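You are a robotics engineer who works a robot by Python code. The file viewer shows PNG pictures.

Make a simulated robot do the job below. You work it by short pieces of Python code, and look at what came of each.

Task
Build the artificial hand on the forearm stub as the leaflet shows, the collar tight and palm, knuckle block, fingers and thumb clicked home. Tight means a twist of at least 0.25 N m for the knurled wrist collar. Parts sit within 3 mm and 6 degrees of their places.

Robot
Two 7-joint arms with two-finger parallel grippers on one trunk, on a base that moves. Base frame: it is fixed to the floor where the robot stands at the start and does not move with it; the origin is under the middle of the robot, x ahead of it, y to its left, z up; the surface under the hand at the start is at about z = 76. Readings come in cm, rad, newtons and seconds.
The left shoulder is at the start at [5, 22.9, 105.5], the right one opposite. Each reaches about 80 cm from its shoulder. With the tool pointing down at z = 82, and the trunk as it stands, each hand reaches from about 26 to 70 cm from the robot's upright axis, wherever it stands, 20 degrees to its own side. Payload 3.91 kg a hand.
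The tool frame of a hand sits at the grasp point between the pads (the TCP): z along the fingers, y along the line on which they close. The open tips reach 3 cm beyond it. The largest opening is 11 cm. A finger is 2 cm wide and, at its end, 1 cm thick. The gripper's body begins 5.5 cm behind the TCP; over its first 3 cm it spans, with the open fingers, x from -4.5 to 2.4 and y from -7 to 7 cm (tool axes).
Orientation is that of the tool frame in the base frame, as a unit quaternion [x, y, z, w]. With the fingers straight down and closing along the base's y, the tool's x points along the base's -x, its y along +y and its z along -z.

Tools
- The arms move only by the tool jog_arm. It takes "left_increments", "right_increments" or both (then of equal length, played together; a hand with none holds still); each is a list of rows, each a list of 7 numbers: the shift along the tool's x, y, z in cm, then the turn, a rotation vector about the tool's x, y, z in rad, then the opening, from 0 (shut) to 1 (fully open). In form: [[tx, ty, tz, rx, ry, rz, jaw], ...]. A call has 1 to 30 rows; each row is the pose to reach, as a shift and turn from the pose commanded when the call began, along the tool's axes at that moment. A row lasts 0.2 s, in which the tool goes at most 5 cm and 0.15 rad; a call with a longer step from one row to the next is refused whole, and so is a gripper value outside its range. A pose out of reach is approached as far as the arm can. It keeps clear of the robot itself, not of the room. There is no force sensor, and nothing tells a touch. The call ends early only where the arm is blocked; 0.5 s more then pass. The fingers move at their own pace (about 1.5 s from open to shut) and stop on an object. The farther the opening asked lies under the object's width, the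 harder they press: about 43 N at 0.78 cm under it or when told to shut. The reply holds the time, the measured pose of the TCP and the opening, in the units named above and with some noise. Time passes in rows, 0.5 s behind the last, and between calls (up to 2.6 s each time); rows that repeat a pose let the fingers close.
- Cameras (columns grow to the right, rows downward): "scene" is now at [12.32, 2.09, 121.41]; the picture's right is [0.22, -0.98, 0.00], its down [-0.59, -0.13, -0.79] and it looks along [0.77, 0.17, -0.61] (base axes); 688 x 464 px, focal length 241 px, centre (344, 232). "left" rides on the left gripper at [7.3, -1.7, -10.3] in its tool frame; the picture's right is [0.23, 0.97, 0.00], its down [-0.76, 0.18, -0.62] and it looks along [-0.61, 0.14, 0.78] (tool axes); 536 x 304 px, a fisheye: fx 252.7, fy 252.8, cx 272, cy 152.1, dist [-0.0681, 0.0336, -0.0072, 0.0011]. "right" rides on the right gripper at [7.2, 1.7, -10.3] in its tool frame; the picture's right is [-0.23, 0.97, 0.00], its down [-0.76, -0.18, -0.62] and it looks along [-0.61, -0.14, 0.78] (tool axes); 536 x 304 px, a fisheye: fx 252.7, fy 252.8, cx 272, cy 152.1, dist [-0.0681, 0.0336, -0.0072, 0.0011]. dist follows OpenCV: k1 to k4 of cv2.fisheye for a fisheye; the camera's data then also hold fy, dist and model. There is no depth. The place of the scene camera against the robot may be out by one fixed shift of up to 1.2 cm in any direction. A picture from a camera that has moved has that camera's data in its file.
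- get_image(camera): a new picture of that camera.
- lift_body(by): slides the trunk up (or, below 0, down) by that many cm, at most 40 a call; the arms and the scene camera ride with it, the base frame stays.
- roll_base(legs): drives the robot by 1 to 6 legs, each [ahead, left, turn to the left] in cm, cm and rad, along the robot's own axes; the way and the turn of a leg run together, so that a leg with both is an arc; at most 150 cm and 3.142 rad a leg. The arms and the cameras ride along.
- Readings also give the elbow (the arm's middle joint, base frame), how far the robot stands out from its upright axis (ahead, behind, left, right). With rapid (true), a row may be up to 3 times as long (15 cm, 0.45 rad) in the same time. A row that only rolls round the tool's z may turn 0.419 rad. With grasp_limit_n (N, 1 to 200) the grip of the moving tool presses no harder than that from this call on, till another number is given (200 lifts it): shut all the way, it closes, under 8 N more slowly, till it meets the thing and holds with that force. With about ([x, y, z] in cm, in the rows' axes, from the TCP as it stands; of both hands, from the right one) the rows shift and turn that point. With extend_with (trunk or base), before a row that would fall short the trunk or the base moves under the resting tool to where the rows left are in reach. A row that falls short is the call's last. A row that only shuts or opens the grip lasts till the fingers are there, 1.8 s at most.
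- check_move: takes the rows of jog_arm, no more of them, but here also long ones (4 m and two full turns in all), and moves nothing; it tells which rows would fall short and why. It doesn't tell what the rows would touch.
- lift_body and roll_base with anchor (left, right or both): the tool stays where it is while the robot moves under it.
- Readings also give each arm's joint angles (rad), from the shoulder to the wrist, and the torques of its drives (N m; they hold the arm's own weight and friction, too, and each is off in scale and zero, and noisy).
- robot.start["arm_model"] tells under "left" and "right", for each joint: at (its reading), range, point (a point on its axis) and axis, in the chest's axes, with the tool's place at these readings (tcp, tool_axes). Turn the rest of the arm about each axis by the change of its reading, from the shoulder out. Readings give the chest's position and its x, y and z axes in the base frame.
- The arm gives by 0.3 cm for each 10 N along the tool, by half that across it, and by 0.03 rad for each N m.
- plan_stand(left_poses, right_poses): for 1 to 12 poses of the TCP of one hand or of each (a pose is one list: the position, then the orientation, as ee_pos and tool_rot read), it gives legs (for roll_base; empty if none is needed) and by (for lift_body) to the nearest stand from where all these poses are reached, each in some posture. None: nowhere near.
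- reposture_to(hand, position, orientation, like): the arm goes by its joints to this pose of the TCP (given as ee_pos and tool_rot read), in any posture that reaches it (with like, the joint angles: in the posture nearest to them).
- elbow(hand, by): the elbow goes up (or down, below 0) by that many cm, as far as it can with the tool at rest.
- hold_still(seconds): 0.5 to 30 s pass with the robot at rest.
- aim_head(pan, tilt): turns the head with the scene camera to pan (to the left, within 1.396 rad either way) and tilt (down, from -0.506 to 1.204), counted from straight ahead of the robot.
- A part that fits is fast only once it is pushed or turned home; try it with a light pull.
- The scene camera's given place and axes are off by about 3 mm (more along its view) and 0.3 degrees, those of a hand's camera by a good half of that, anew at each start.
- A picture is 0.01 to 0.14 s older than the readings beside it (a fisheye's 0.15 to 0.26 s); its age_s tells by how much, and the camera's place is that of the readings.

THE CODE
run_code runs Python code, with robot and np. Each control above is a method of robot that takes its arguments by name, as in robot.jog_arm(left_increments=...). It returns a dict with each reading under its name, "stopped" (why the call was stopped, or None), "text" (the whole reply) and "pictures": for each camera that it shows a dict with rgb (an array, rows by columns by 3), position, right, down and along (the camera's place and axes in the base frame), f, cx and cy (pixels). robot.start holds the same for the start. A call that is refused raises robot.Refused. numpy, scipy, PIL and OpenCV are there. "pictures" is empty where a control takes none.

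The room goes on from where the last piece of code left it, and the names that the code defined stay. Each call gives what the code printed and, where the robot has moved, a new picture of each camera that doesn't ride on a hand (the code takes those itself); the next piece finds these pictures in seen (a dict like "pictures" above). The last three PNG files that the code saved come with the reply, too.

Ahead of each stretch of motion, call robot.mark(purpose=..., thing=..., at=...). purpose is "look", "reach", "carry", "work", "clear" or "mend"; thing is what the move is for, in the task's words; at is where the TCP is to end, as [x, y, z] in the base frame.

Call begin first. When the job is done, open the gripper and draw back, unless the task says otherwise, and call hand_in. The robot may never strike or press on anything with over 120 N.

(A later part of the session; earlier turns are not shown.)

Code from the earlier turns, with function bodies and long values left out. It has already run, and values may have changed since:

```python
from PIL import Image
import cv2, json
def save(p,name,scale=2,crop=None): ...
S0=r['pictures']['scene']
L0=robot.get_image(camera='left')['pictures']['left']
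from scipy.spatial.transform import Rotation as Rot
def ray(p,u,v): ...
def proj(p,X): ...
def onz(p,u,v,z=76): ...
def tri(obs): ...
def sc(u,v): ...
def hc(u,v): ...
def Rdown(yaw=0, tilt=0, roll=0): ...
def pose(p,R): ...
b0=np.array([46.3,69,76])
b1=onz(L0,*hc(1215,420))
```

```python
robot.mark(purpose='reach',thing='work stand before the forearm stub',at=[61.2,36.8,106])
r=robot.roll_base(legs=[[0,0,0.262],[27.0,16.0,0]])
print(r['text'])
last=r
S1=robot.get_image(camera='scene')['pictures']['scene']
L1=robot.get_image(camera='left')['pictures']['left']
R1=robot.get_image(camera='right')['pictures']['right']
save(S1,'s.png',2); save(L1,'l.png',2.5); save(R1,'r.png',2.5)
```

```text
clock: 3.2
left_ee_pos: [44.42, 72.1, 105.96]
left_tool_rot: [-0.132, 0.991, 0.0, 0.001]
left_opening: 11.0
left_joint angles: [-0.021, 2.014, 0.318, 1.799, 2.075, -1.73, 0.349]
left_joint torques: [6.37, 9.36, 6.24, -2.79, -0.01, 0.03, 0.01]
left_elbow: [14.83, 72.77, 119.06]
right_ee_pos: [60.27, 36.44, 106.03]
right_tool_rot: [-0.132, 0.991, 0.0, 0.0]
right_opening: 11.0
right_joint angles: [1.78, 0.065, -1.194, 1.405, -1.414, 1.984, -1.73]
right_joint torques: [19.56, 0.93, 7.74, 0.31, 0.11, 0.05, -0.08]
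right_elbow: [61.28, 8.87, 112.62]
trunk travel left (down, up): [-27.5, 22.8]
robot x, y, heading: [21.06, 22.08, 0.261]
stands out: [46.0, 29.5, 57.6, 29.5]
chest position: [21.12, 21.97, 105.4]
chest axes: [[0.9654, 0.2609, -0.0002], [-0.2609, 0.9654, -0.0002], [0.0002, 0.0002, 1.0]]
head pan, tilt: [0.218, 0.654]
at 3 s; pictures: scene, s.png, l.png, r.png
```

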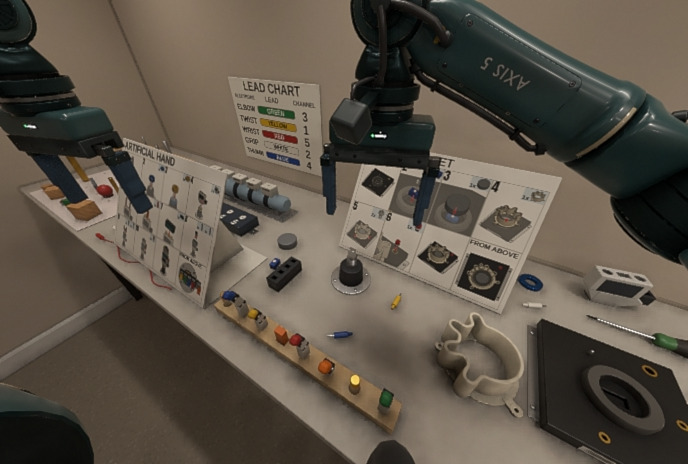

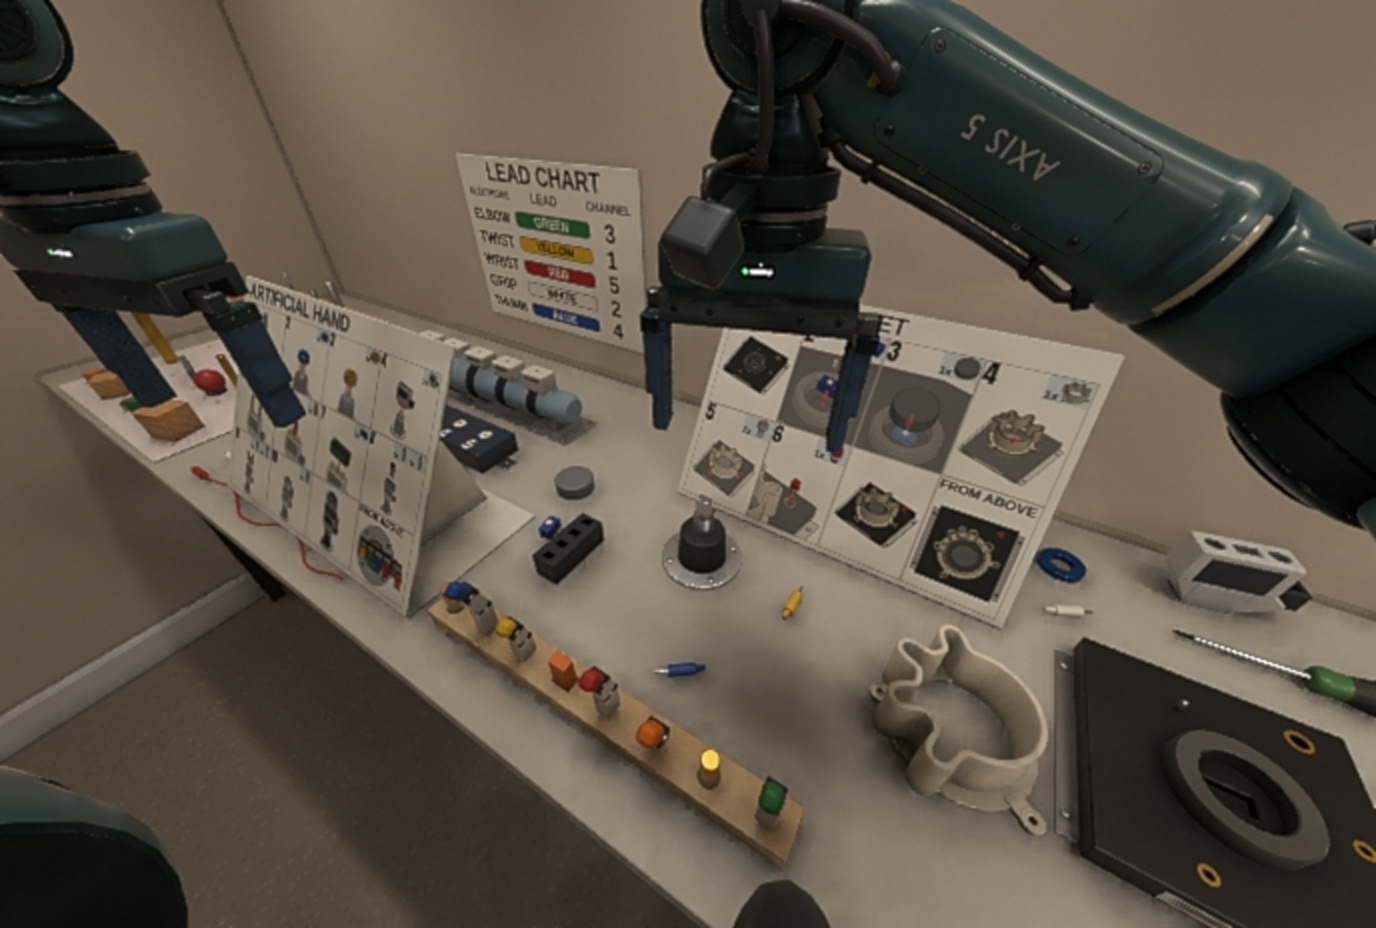

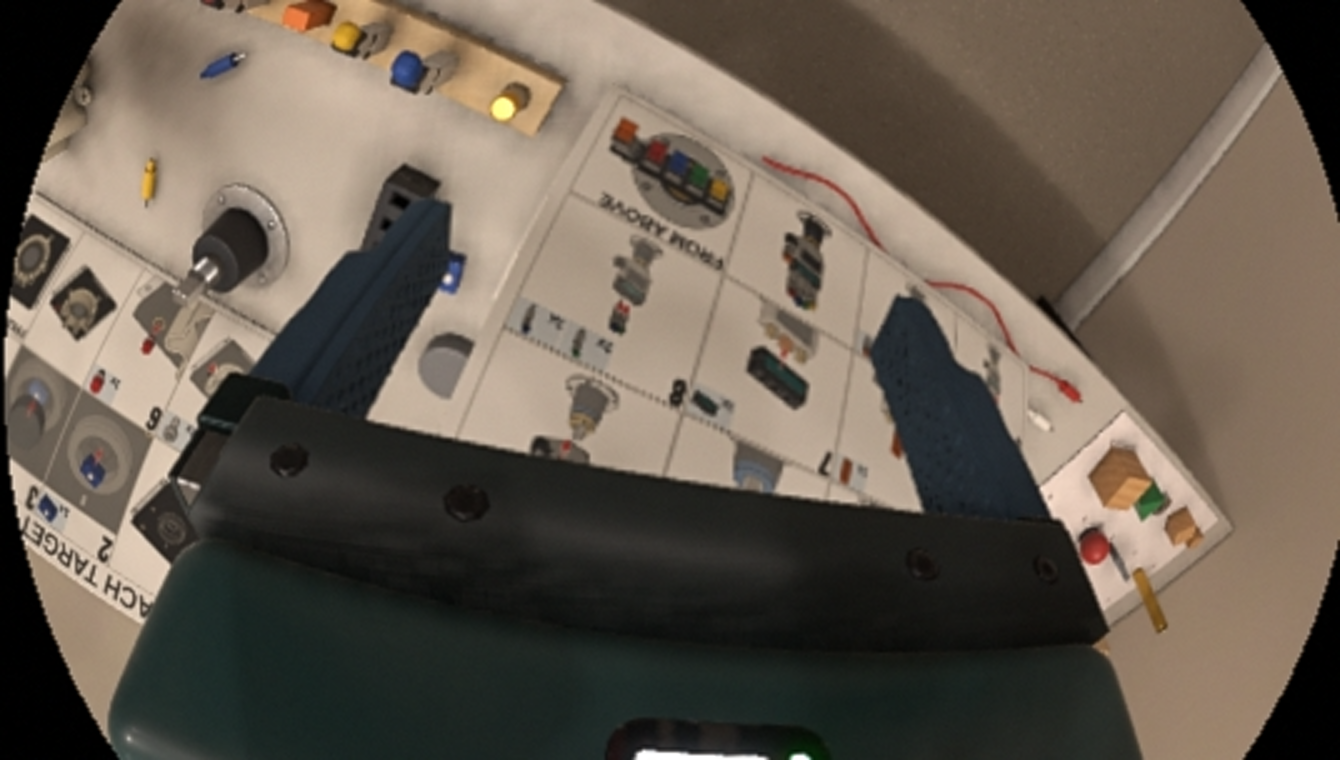

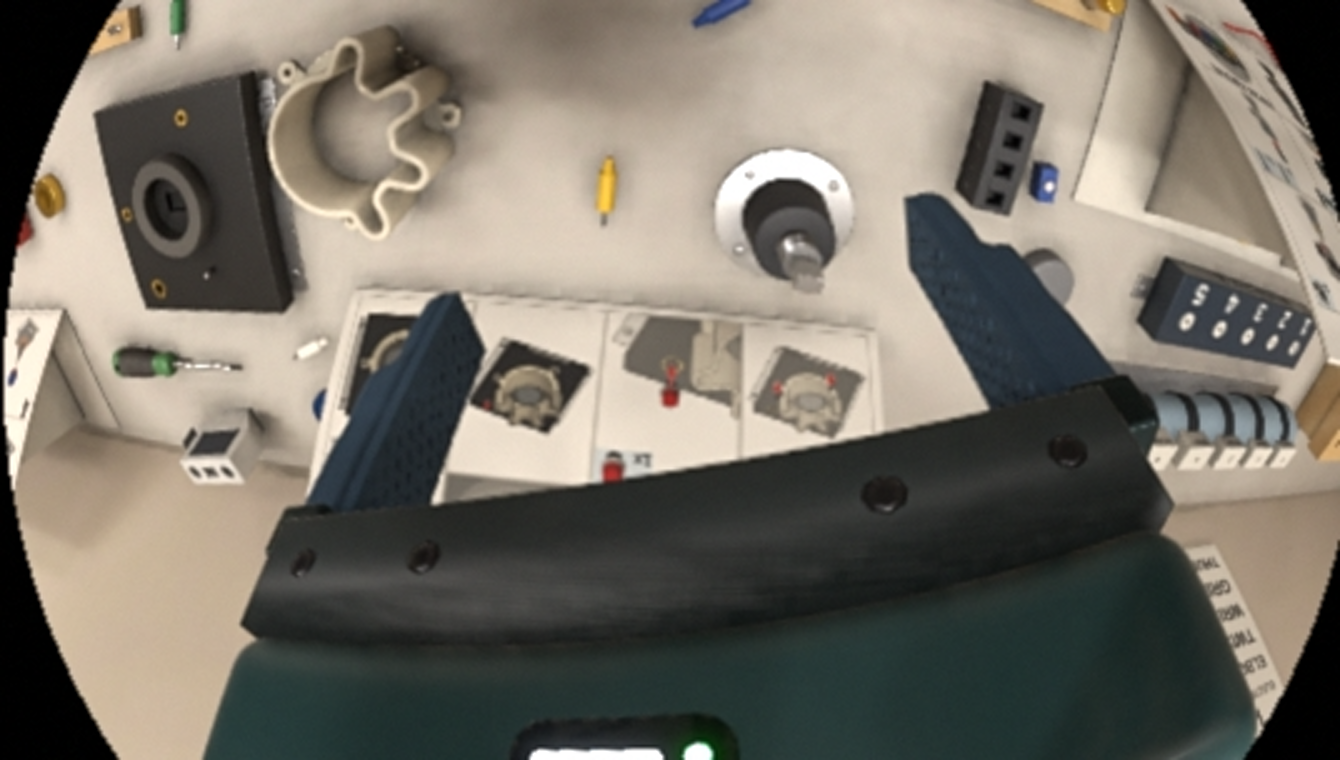

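```python
from scipy.spatial.transform import Slerp
from scipy.ndimage import gaussian_filter1d
def s2(u,v,k=2): return ((u+.5)/k-.5,(v+.5)/k-.5)
def meas(h,r=None):
    r=r or last
    return np.array(r[h+'_ee_pos'],float),Rot.from_quat(r[h+'_tool_rot']).as_matrix()
CMD={h:meas(h) for h in('left','right')}; JAW={'left':1.0,'right':1.0}
def path(p0,R0_,j0,wps,v=4.0,w=0.125,smooth=2.0,n=None):
    # wps: list of (p,R,jaw); rounded corners, eased ends
    P=[np.array(p0,float)];Rs=[R0_];J=[j0]
    for p,R,j in wps:
        P.append(P[-1] if p is None else np.array(p,float));Rs.append(Rs[-1] if R is None else R);J.append(J[-1] if j is None else j)
    rot=Rot.from_matrix(np.array(Rs))
    T=[0]
    for i in range(1,len(P)):
        T.append(T[-1]+max(np.linalg.norm(P[i]-P[i-1])/v,(rot[i-1].inv()*rot[i]).magnitude()/w,1e-3))
    T=np.array(T); dt=0.05; pad=smooth*0.6
    t=np.arange(-pad,T[-1]+pad+dt,dt); tc=np.clip(t,0,T[-1])
    pp=np.stack([np.interp(tc,T,np.array(P)[:,k]) for k in range(3)],1); jj=np.interp(tc,T,J)
    q=Slerp(T,rot)(tc).as_quat()
    for i in range(1,len(q)):
        if q[i]@q[i-1]<0:q[i]*=-1
    if smooth>0:
        sg=pad/dt/2.0
        pp=gaussian_filter1d(pp,sg,axis=0,mode='nearest',truncate=2.0); q=gaussian_filter1d(q,sg,axis=0,mode='nearest',truncate=2.0)
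    N=n or max(1,int(np.ceil(t[-1]-t[0]-1e-6)))
    idx=np.round(np.linspace(0,len(t)-1,N+1)).astype(int)[1:]
    out=[(pp[i],Rot.from_quat(q[i]).as_matrix(),float(jj[i])) for i in idx]
    out[-1]=(P[-1],Rs[-1],J[-1])
    return out
def rows(p0,R0_,pts):
    return [[*map(float,R0_.T@(p-p0)),*map(float,Rot.from_matrix(R0_.T@R).as_rotvec()),float(np.clip(j,0,1))] for p,R,j in pts]
def play(pts,**kw):
    # pts: dict hand -> list of (p,R,j)
    global last
    N=max(len(v) for v in pts.values()); pts={h:v+[v[-1]]*(N-len(v)) for h,v in pts.items()}
    nch=int(np.ceil(N/30)); sz=int(np.ceil(N/nch))
    for a in range(0,N,sz):
        args={h+'_increments':rows(*CMD[h],v[a:a+sz]) for h,v in pts.items()}
        last=robot.jog_arm(**args,**kw)
        for h,v in pts.items():
            e=v[a:a+sz][-1]; CMD[h]=(e[0],e[1]); JAW[h]=e[2]
        if last['stopped']: print('STOPPED',last['stopped']); print(last['text']); break
    for h in pts: rep(h)
    return last
def rep(h):
    p,R=meas(h); print(h,'t',last['clock'],'at',p,'err',p-CMD[h][0],'rot err(deg,base)',np.degrees(Rot.from_matrix(R@CMD[h][1].T).as_rotvec()),'open',last[h+'_opening'],'q',last[h+'_joint angles'],'elbow',last[h+'_elbow'])
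def plan(h,wps,**k): return path(*CMD[h],JAW[h],wps,**k)
def go(h,wps,v=4.0,w=0.125,smooth=2.0,**kw): return play({h:plan(h,wps,v=v,w=w,smooth=smooth)},**kw)
def chk(h,wps,**k):
    pts=plan(h,wps,**k); n=len(pts)
    if n>30: pts=[pts[i] for i in np.round(np.linspace(0,n-1,30)).astype(int)]
    r=robot.check_move(**{h+'_increments':rows(*CMD[h],pts)}); print(n,'rows:',r['text'])
def sync(h): CMD[h]=meas(h)
def pic(c): return robot.get_image(camera=c)['pictures'][c]
def picavg(c,n=4):
    ps=[pic(c) for _ in range(n)]; p=dict(ps[0]); p['rgb']=np.mean([q['rgb'].astype(float) for q in ps],0).round().astype(np.uint8)
    for k in('position','right','down','along'): p[k]=np.mean([q[k] for q in ps],0)
    return p
BR,e=tri([(S0,*sc(518,787)),(L0,*hc(968,308)),(L1,*hc(618,85)),(S1,*s2(410,612))]); print(BR,e)
TR,e=tri([(S0,*sc(522,330)),(S1,*s2(456,346))]); print(TR,e)
TL,e=tri([(L0,*hc(1218,668)),(S1,*s2(247,276))]); print(TL,e)
chk('left',[([43,86,103],Rdown(-2,40),None)])
chk('left',[([43,86,103],Rdown(-2,40),None),([40,88,92],Rdown(-2,35),None)])
```

```text
[46.44 68.85 76.68] [[1.5, -0.6], [1.4, 0.0], [-0.1, -0.2], [-0.2, 0.9]]
[ 59.39  65.66 103.16] [[0.8, -0.0], [-0.8, 0.0]]
[ 60.96 102.77 104.12] [[-0.3, -0.3], [-0.5, -0.5]]
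9 rows: every row is in reach
12 rows: every row is in reach
at 3 s; pictures: scene
```

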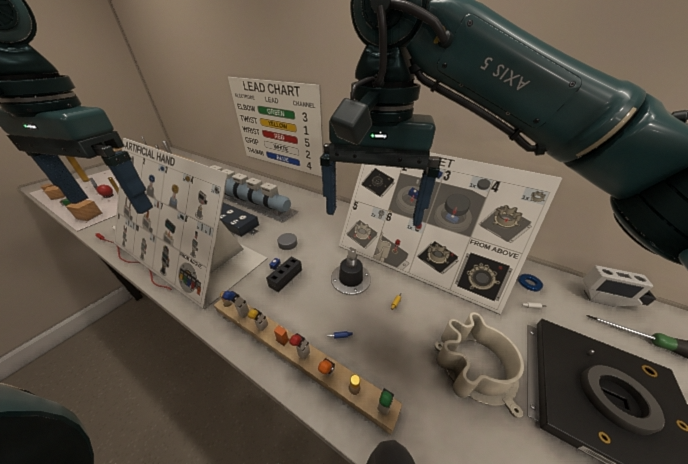

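```python
def camrel(h,p,r):
    P,R=meas(h,r); return dict(pos=R.T@(p['position']-P),**{k:R.T@p[k] for k in('right','down','along')})
CR={'left':camrel('left',L1,last),'right':camrel('right',R1,last)}; print(CR)
def vcam(h,P,R):
    c=dict(L1); c['position']=np.array(P)+R@CR[h]['pos']
    for k in('right','down','along'): c[k]=R@CR[h][k]
    return c
def rect(p,o,ex,ey,W,H,s,img=None,interp=cv2.INTER_CUBIC):
    a,b=np.meshgrid((np.arange(int(W*s))+.5)/s,(np.arange(int(H*s))+.5)/s)
    X=np.array(o)+a[...,None]*np.array(ex)+b[...,None]*np.array(ey)
    uv=proj(p,X).astype(np.float32)
    return cv2.remap(p['rgb'] if img is None else img,uv[...,0],uv[...,1],interp)
u=np.array([0.05,1,0]);u/=np.linalg.norm(u); h=np.array([u[1],-u[0],0]); tl=np.radians(26.5); up=np.cos(tl)*np.array([0,0,1])+np.sin(tl)*h
LO=np.array([46.4,68.5,76.3])+u*42+up*32
mask=np.full((304,536),255,np.uint8)
for poly in ([(400,200),(450,200),(450,262),(368,418),(920,515),(872,350),(897,293),(925,305),(1060,520),(1110,640),(1150,760),(110,760),(185,545),(170,480),(205,400),(260,375),(340,260)],):
    cv2.fillPoly(mask,[(np.array(poly)/2.5).astype(np.int32)],0)
ims=[rect(L1,LO,-u,-up,44,33,12)[...,0]]
for P,R in (([43,86,103],Rdown(-2,40)),([40,88,92],Rdown(-2,35)),([44,87,101],Rdown(-8,45))):
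    ims.append(rect(vcam('left',P,R),LO,-u,-up,44,33,12,img=mask))
Image.fromarray(np.vstack([np.hstack(ims[:2]),np.hstack(ims[2:])])).save('c.png')
Image.fromarray(rect(L1,LO,-u,-up,44,33,30)).save('l.png')
```

```text
{'left': {'pos': array([  7.35,  -1.64, -10.47]), 'right': array([ 0.23,  0.97, -0.  ]), 'down': array([-0.76,  0.18, -0.62]), 'along': array([-0.6 ,  0.14,  0.78])}, 'right': {'pos': array([  7.33,   1.78, -10.42]), 'right': array([-0.23,  0.97,  0.  ]), 'down': array([-0.76, -0.18, -0.62]), 'along': array([-0.61, -0.14,  0.78])}}
at 3 s; pictures: c.png, l.png
```

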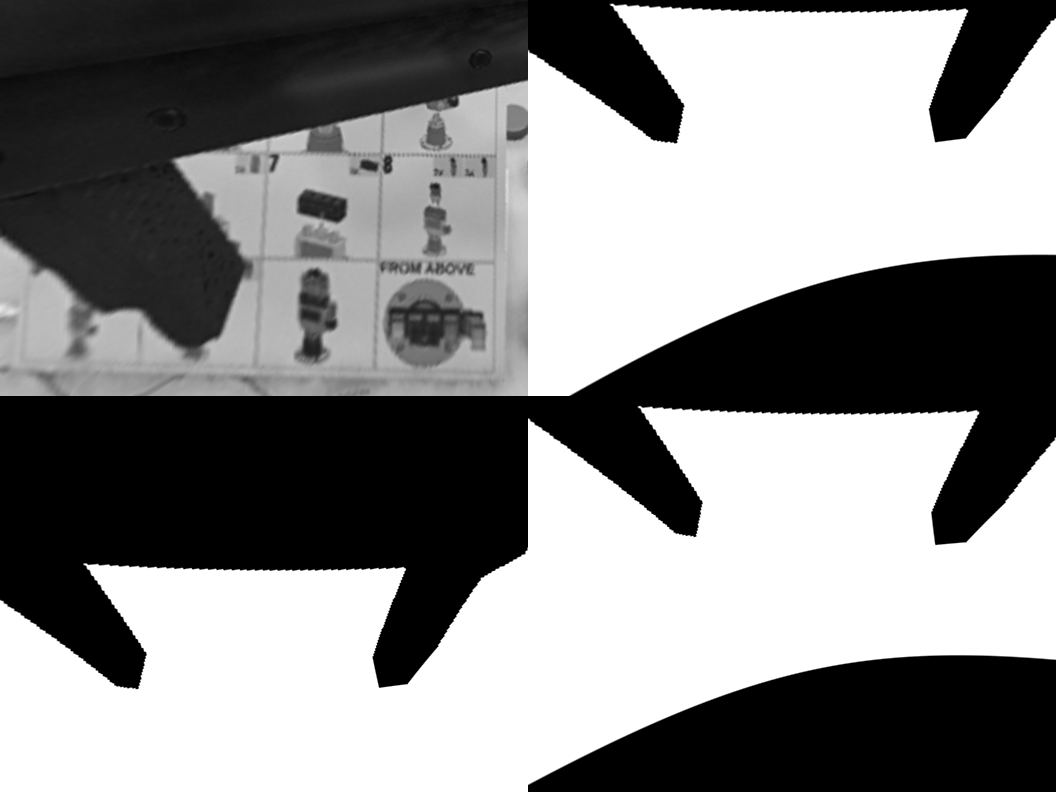

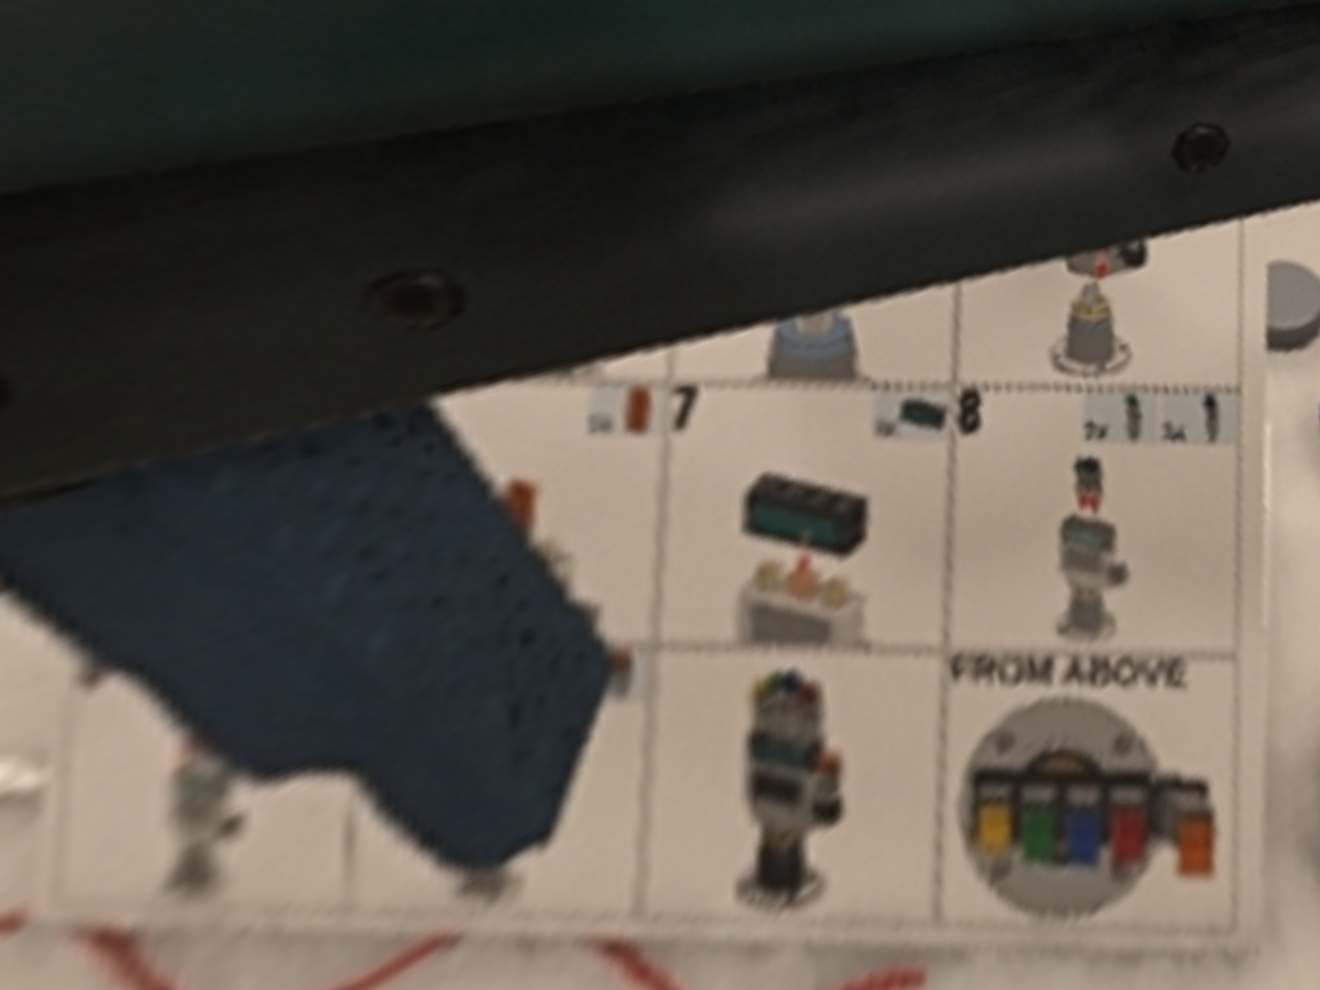

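```python
robot.mark(purpose='look',thing='leaflet',at=[48,88,108])
go('left',[([48,88,108],Rdown(-4,40),None)])
LA=picavg('left')
Image.fromarray(rect(LA,LO,-u,-up,44,24,34)).save('l.png')
```

```text
left t 5.4 at [ 47.97  88.1  108.03] err [-0.03  0.1   0.03] rot err(deg,base) [-0.17  0.34  0.15] open 11.0 q [0.204, 1.618, 0.314, 1.393, 1.847, -1.471, -0.447] elbow [13.68, 75.97, 107.96]
at 5 s; pictures: scene, l.png
```

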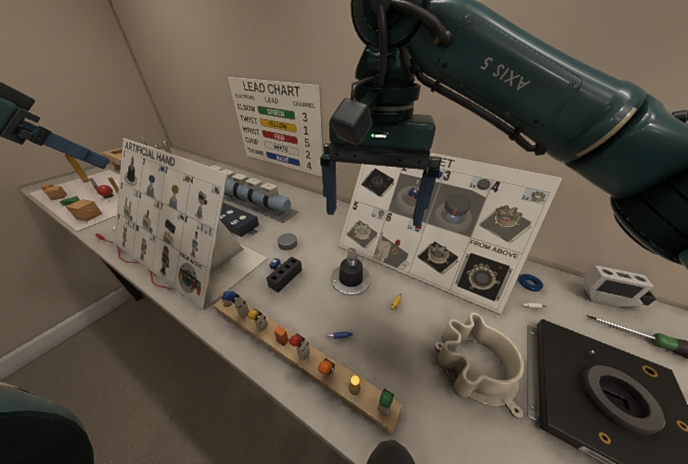

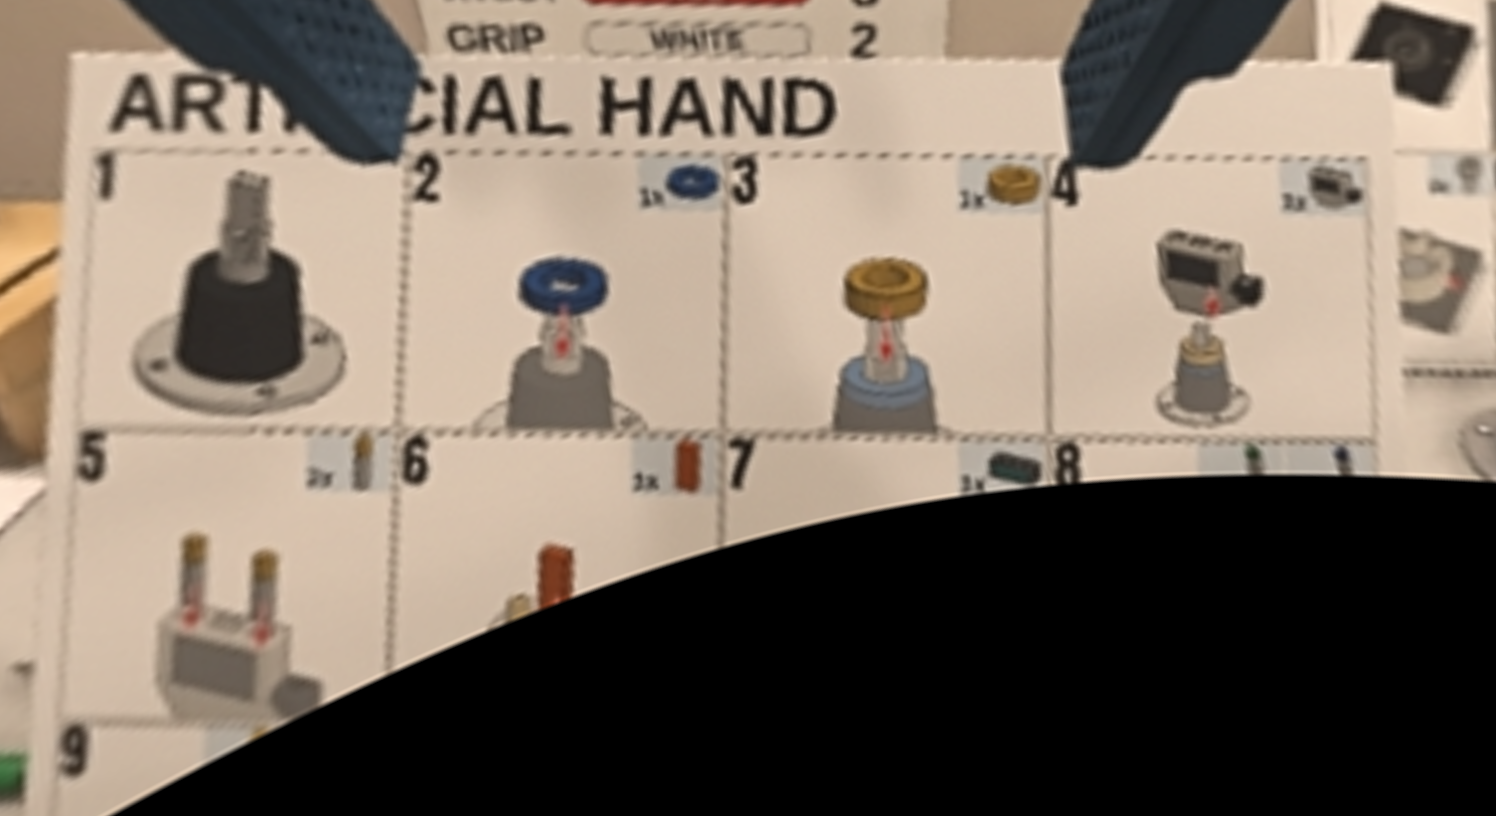

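```python
robot.mark(purpose='look',thing='leaflet',at=[42,87,89])
go('left',[([46,87,97.5],None,None)])
LB=picavg('left')
go('left',[([42,87,89],None,None)])
LC=picavg('left')
Image.fromarray(rect(LB,LO-up*10,-u,-up,44,16,34)).save('l.png')
Image.fromarray(rect(LC,LO-up*18,-u,-up,44,15,34)).save('l2.png')
```

```text
left t 7.1 at [46.14 87.21 97.69] err [0.14 0.21 0.19] rot err(deg,base) [-0.03  0.23  0.08] open 11.0 q [0.093, 1.122, 0.679, 1.616, 1.407, -1.684, -0.473] elbow [15.11, 74.06, 93.5]
left t 8.4 at [41.97 87.16 89.03] err [-0.03  0.16  0.03] rot err(deg,base) [-0.07  0.23  0.19] open 11.0 q [-0.103, 0.887, 0.871, 1.682, 1.295, -1.679, -0.648] elbow [13.03, 69.62, 87.29]
at 8 s; pictures: scene, l.png, l2.png
```

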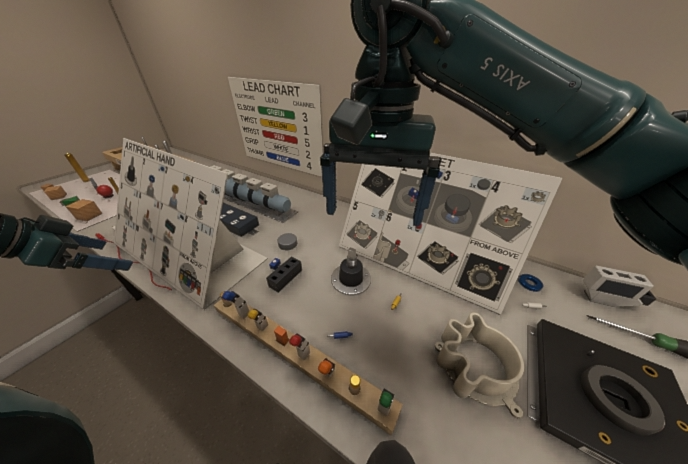

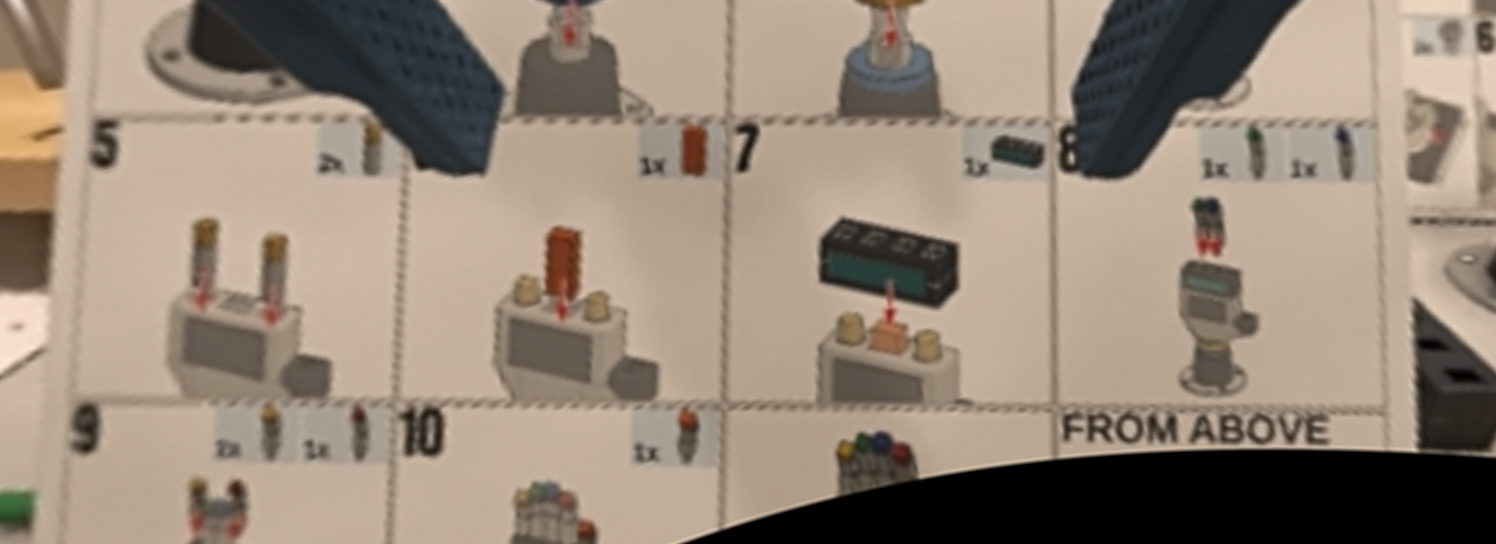

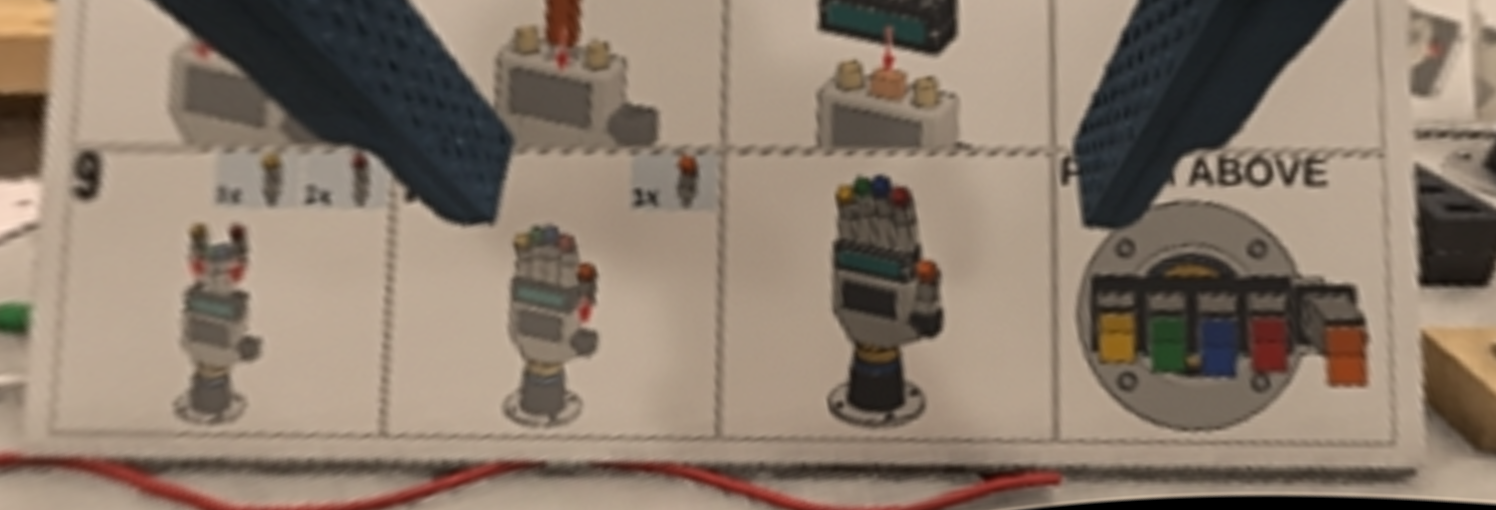

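```python
LC2=picavg('left',10)
def panel(p,x0,y0,W=9.8,H=8.6,s=65): return rect(p,LO-u*x0-up*y0,-u,-up,W,H,s,interp=cv2.INTER_LANCZOS4)
Image.fromarray(np.vstack([np.hstack([panel(LA,2.2,4.3),panel(LA,30.8,4.3)]),np.hstack([panel(LB,11.6,13.5),panel(LB,21.3,13.5)])])).save('a.png')
Image.fromarray(np.vstack([np.hstack([panel(LC2,1.8,22.4),panel(LC2,11.4,22.4)]),np.hstack([panel(LC2,21.2,22.4),panel(LC2,31,22.4)])])).save('b.png')
R1=picavg('right',8); S1=picavg('scene',8)
a=cv2.resize(R1['rgb'][50:130,275:355],None,fx=9,fy=9,interpolation=cv2.INTER_LANCZOS4)[::-1,::-1]
b=cv2.resize(S1['rgb'][240:300,322:382],None,fx=12,fy=12,interpolation=cv2.INTER_LANCZOS4)
Image.fromarray(np.hstack([a,b])).save('c.png')
```

```text
at 8 s; pictures: a.png, b.png, c.png
```

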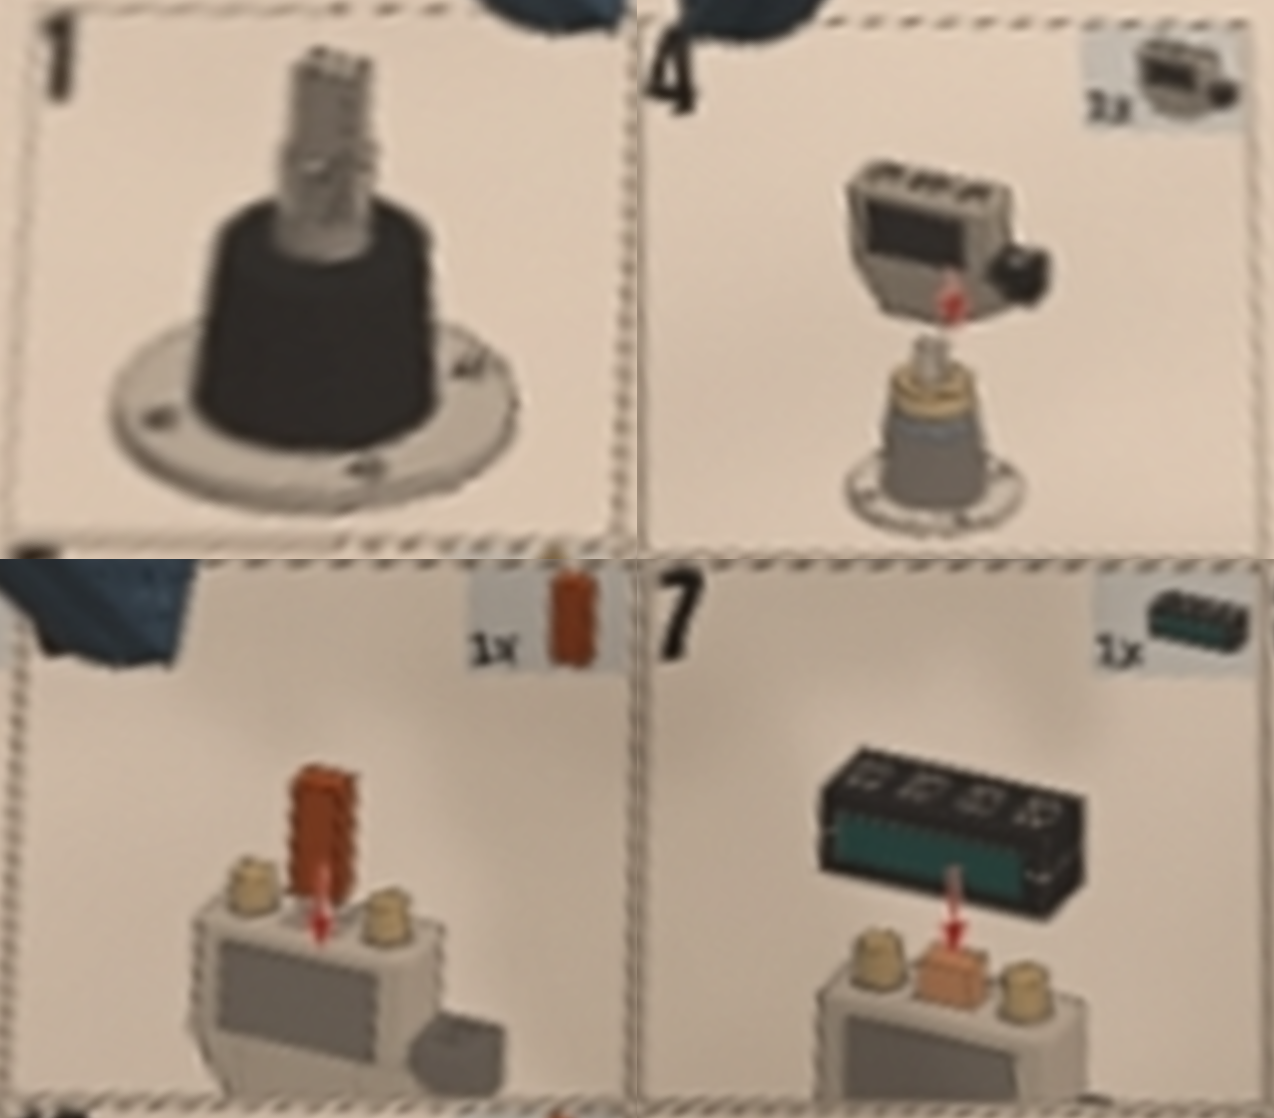

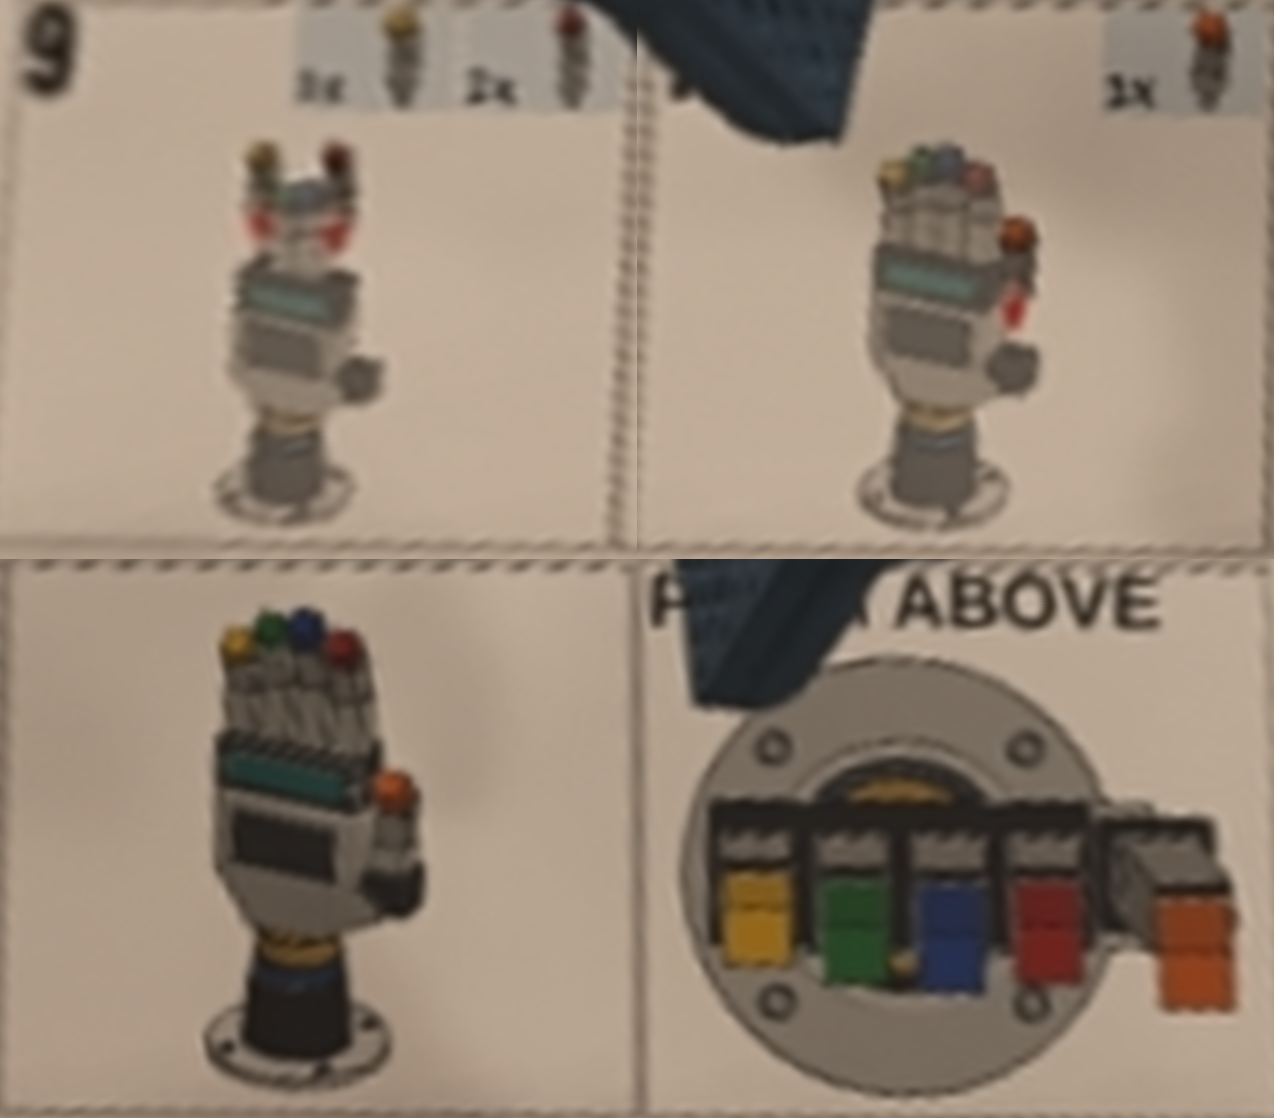

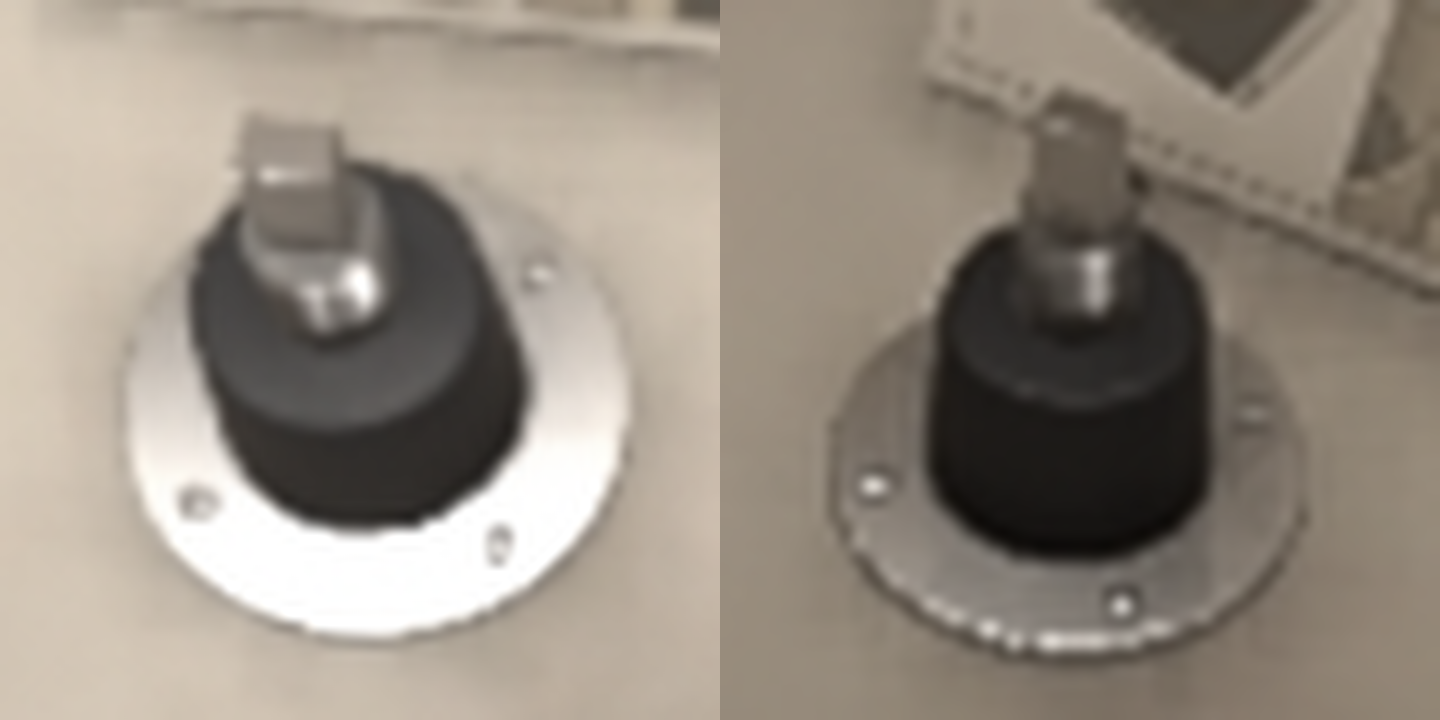

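```python
for i in range(6):
    r=robot.get_image(camera='right'); p=r['pictures']['right']; print(p['position'].tolist(),p['along'].tolist(),p['right'].tolist())
print(r['text'], r['taken'])
for i in range(3):
    r=robot.get_image(camera='scene'); p=r['pictures']['scene']; print(p['position'].tolist(),p['along'].tolist())
print(last['text'])
```

```text
[52.77, 36.26, 116.46] [0.6229, 0.0207, -0.7821] [-0.0348, 0.9994, -0.0014]
[52.77, 36.26, 116.46] [0.6229, 0.0207, -0.7821] [-0.0348, 0.9994, -0.0014]
[52.77, 36.26, 116.46] [0.6229, 0.0207, -0.7821] [-0.0348, 0.9994, -0.0014]
[52.77, 36.26, 116.46] [0.6229, 0.0207, -0.7821] [-0.0348, 0.9994, -0.0014]
[52.77, 36.26, 116.46] [0.6229, 0.0207, -0.7821] [-0.0348, 0.9994, -0.0014]
[52.77, 36.26, 116.46] [0.6229, 0.0207, -0.7821] [-0.0348, 0.9994, -0.0014]
taken 
[32.51, 27.33, 121.41] [0.703, 0.3685, -0.6083]
[32.51, 27.33, 121.41] [0.703, 0.3685, -0.6083]
[32.51, 27.33, 121.41] [0.703, 0.3685, -0.6083]
clock: 8.4
left_ee_pos: [41.97, 87.16, 89.03]
left_tool_rot: [0.031, 0.94, -0.012, 0.34]
left_opening: 11.0
left_joint angles: [-0.103, 0.887, 0.871, 1.682, 1.295, -1.679, -0.648]
left_joint torques: [4.37, 12.81, 4.69, 3.04, 0.36, 0.51, 0.03]
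left_elbow: [13.03, 69.62, 87.29]
right_ee_pos: [60.31, 36.46, 106.03]
right_tool_rot: [-0.132, 0.991, 0.0, 0.0]
right_opening: 11.0
right_joint angles: [1.78, 0.065, -1.194, 1.405, -1.414, 1.984, -1.73]
right_joint torques: [19.67, 0.87, 7.81, 0.33, 0.07, 0.06, -0.08]
right_elbow: [61.39, 8.99, 112.91]
left joints allow a turn about the tool's z of: [2.269, -3.84]
trunk travel left (down, up): [-27.5, 22.8]
robot x, y, heading: [21.1, 22.12, 0.261]
stands out: [46.0, 29.5, 66.4, 29.5]
chest position: [21.14, 22.0, 105.4]
chest axes: [[0.9654, 0.2609, 0.0], [-0.2609, 0.9654, 0.0], [0.0, 0.0, 1.0]]
head pan, tilt: [0.218, 0.654]
at 8 s; pictures: none, as the robot has not moved
```

```python
import time
print(camrel('right',R1,last)['pos'],camrel('left',LC2,last)['pos'])
def zoom(p,c,hw,k,hh=None,lines=None,grid=False,gain=1.0,flip=False):
    # crop about pixel c; returns image; remembers mapping
    hh=hh or hw
    x0=int(round(c[0]))-hw; y0=int(round(c[1]))-hh
    M=np.array([[k,0,-k*x0+(k-1)/2],[0,k,-k*y0+(k-1)/2]],float)
    a=cv2.warpAffine(p['rgb'],M,(2*hw*k,2*hh*k),flags=cv2.INTER_LANCZOS4)
    if gain!=1.0: a=(255*(a/255.)**(1/gain)).astype(np.uint8)
    a=np.ascontiguousarray(a)
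    for L in (lines or []):
        col=(0,255,0)
        if isinstance(L,tuple): L,col=L
        uv=proj(p,np.array(L))@M[:,:2].T+M[:,2]
        if len(uv)==1: cv2.circle(a,tuple((uv[0]*16).round().astype(int).tolist()),3*16,col,1,cv2.LINE_AA,4)
        else: cv2.polylines(a,[(uv*16).round().astype(np.int32)],False,col,1,cv2.LINE_AA,4)
    if grid:
        st=10 if hw>20 else 5
        for x in range((x0//st+1)*st,x0+2*hw,st):
            X=int(k*(x-x0)+(k-1)/2); cv2.line(a,(X,0),(X,8),(255,255,0),1); cv2.putText(a,str(x),(X-14,20),0,0.4,(255,255,0),1,cv2.LINE_AA)
        for y in range((y0//st+1)*st,y0+2*hh,st):
            Y=int(k*(y-y0)+(k-1)/2); cv2.line(a,(0,Y),(8,Y),(255,255,0),1); cv2.putText(a,str(y),(10,Y+4),0,0.4,(255,255,0),1,cv2.LINE_AA)
    zoom.log.append((x0,y0,k))
    return a
zoom.log=[]
def circ(c,r,z=None,n=48):
    t=np.linspace(0,2*np.pi,n+1); return np.stack([c[0]+r*np.cos(t),c[1]+r*np.sin(t),np.full_like(t,c[2] if z is None else z)],1)
def show(ims,name='a.png',cols=None):
    cols=cols or len(ims); H=max(i.shape[0] for i in ims); W=max(i.shape[1] for i in ims)
    out=np.zeros((H*int(np.ceil(len(ims)/cols)),W*cols,3),np.uint8)
    for n,i in enumerate(ims): out[(n//cols)*H:(n//cols)*H+i.shape[0],(n%cols)*W:(n%cols)*W+i.shape[1]]=i
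    Image.fromarray(out).save(name)
print('ring',tri([(S0,381.5,205),(S1,*s2(1061,564))]))
print('RT leaf BR',tri([(S0,358,224),(S1,*s2(1002,627)),(R1,*hc(357,291))]))
print('RT leaf BL',tri([(S0,247,207),(S1,*s2(678,492)),(R1,*hc(876,328))]))
print('RT leaf TL',tri([(S0,*sc(1017,231)),(L1,*hc(150,625))]))
print('collar',tri([(S0,501,274),(L0,*hc(41,284)),(R1,*hc(48,195))]))
d=ray(S1,*s2(1123,355)); 
for z in (95,98,101): print(onz(S1,*s2(1123,355),z))
show([zoom(S1,(590,285),80,8,50,grid=True)],'a.png')
show([zoom(R1,(100,165),50,12,40,grid=True)],'b.png')
```

```text
[  7.33   1.78 -10.43] [  7.11  -1.77 -10.32]
ring (array([88.54,  5.2 , 76.06]), [[-0.2, 0.3], [0.4, -0.4]])
RT leaf BR (array([75.69, 11.28, 76.08]), [[0.8, -0.8], [1.8, -1.4], [2.4, -3.3]])
RT leaf BL (array([79.87, 53.82, 74.37]), [[1.1, -0.7], [0.3, 0.8], [2.2, -0.7]])
RT leaf TL (array([ 87.83,  48.58, 103.47]), [[0.0, 0.4], [-0.2, 0.5]])
collar (array([ 61.51, -27.53,  77.12]), [[2.0, -2.4], [0.6, 0.0], [1.0, -2.3]])
[109.36   4.7   95.  ]
[100.63   7.27  98.  ]
[ 91.9    9.84 101.  ]
at 8 s; pictures: a.png, b.png
```

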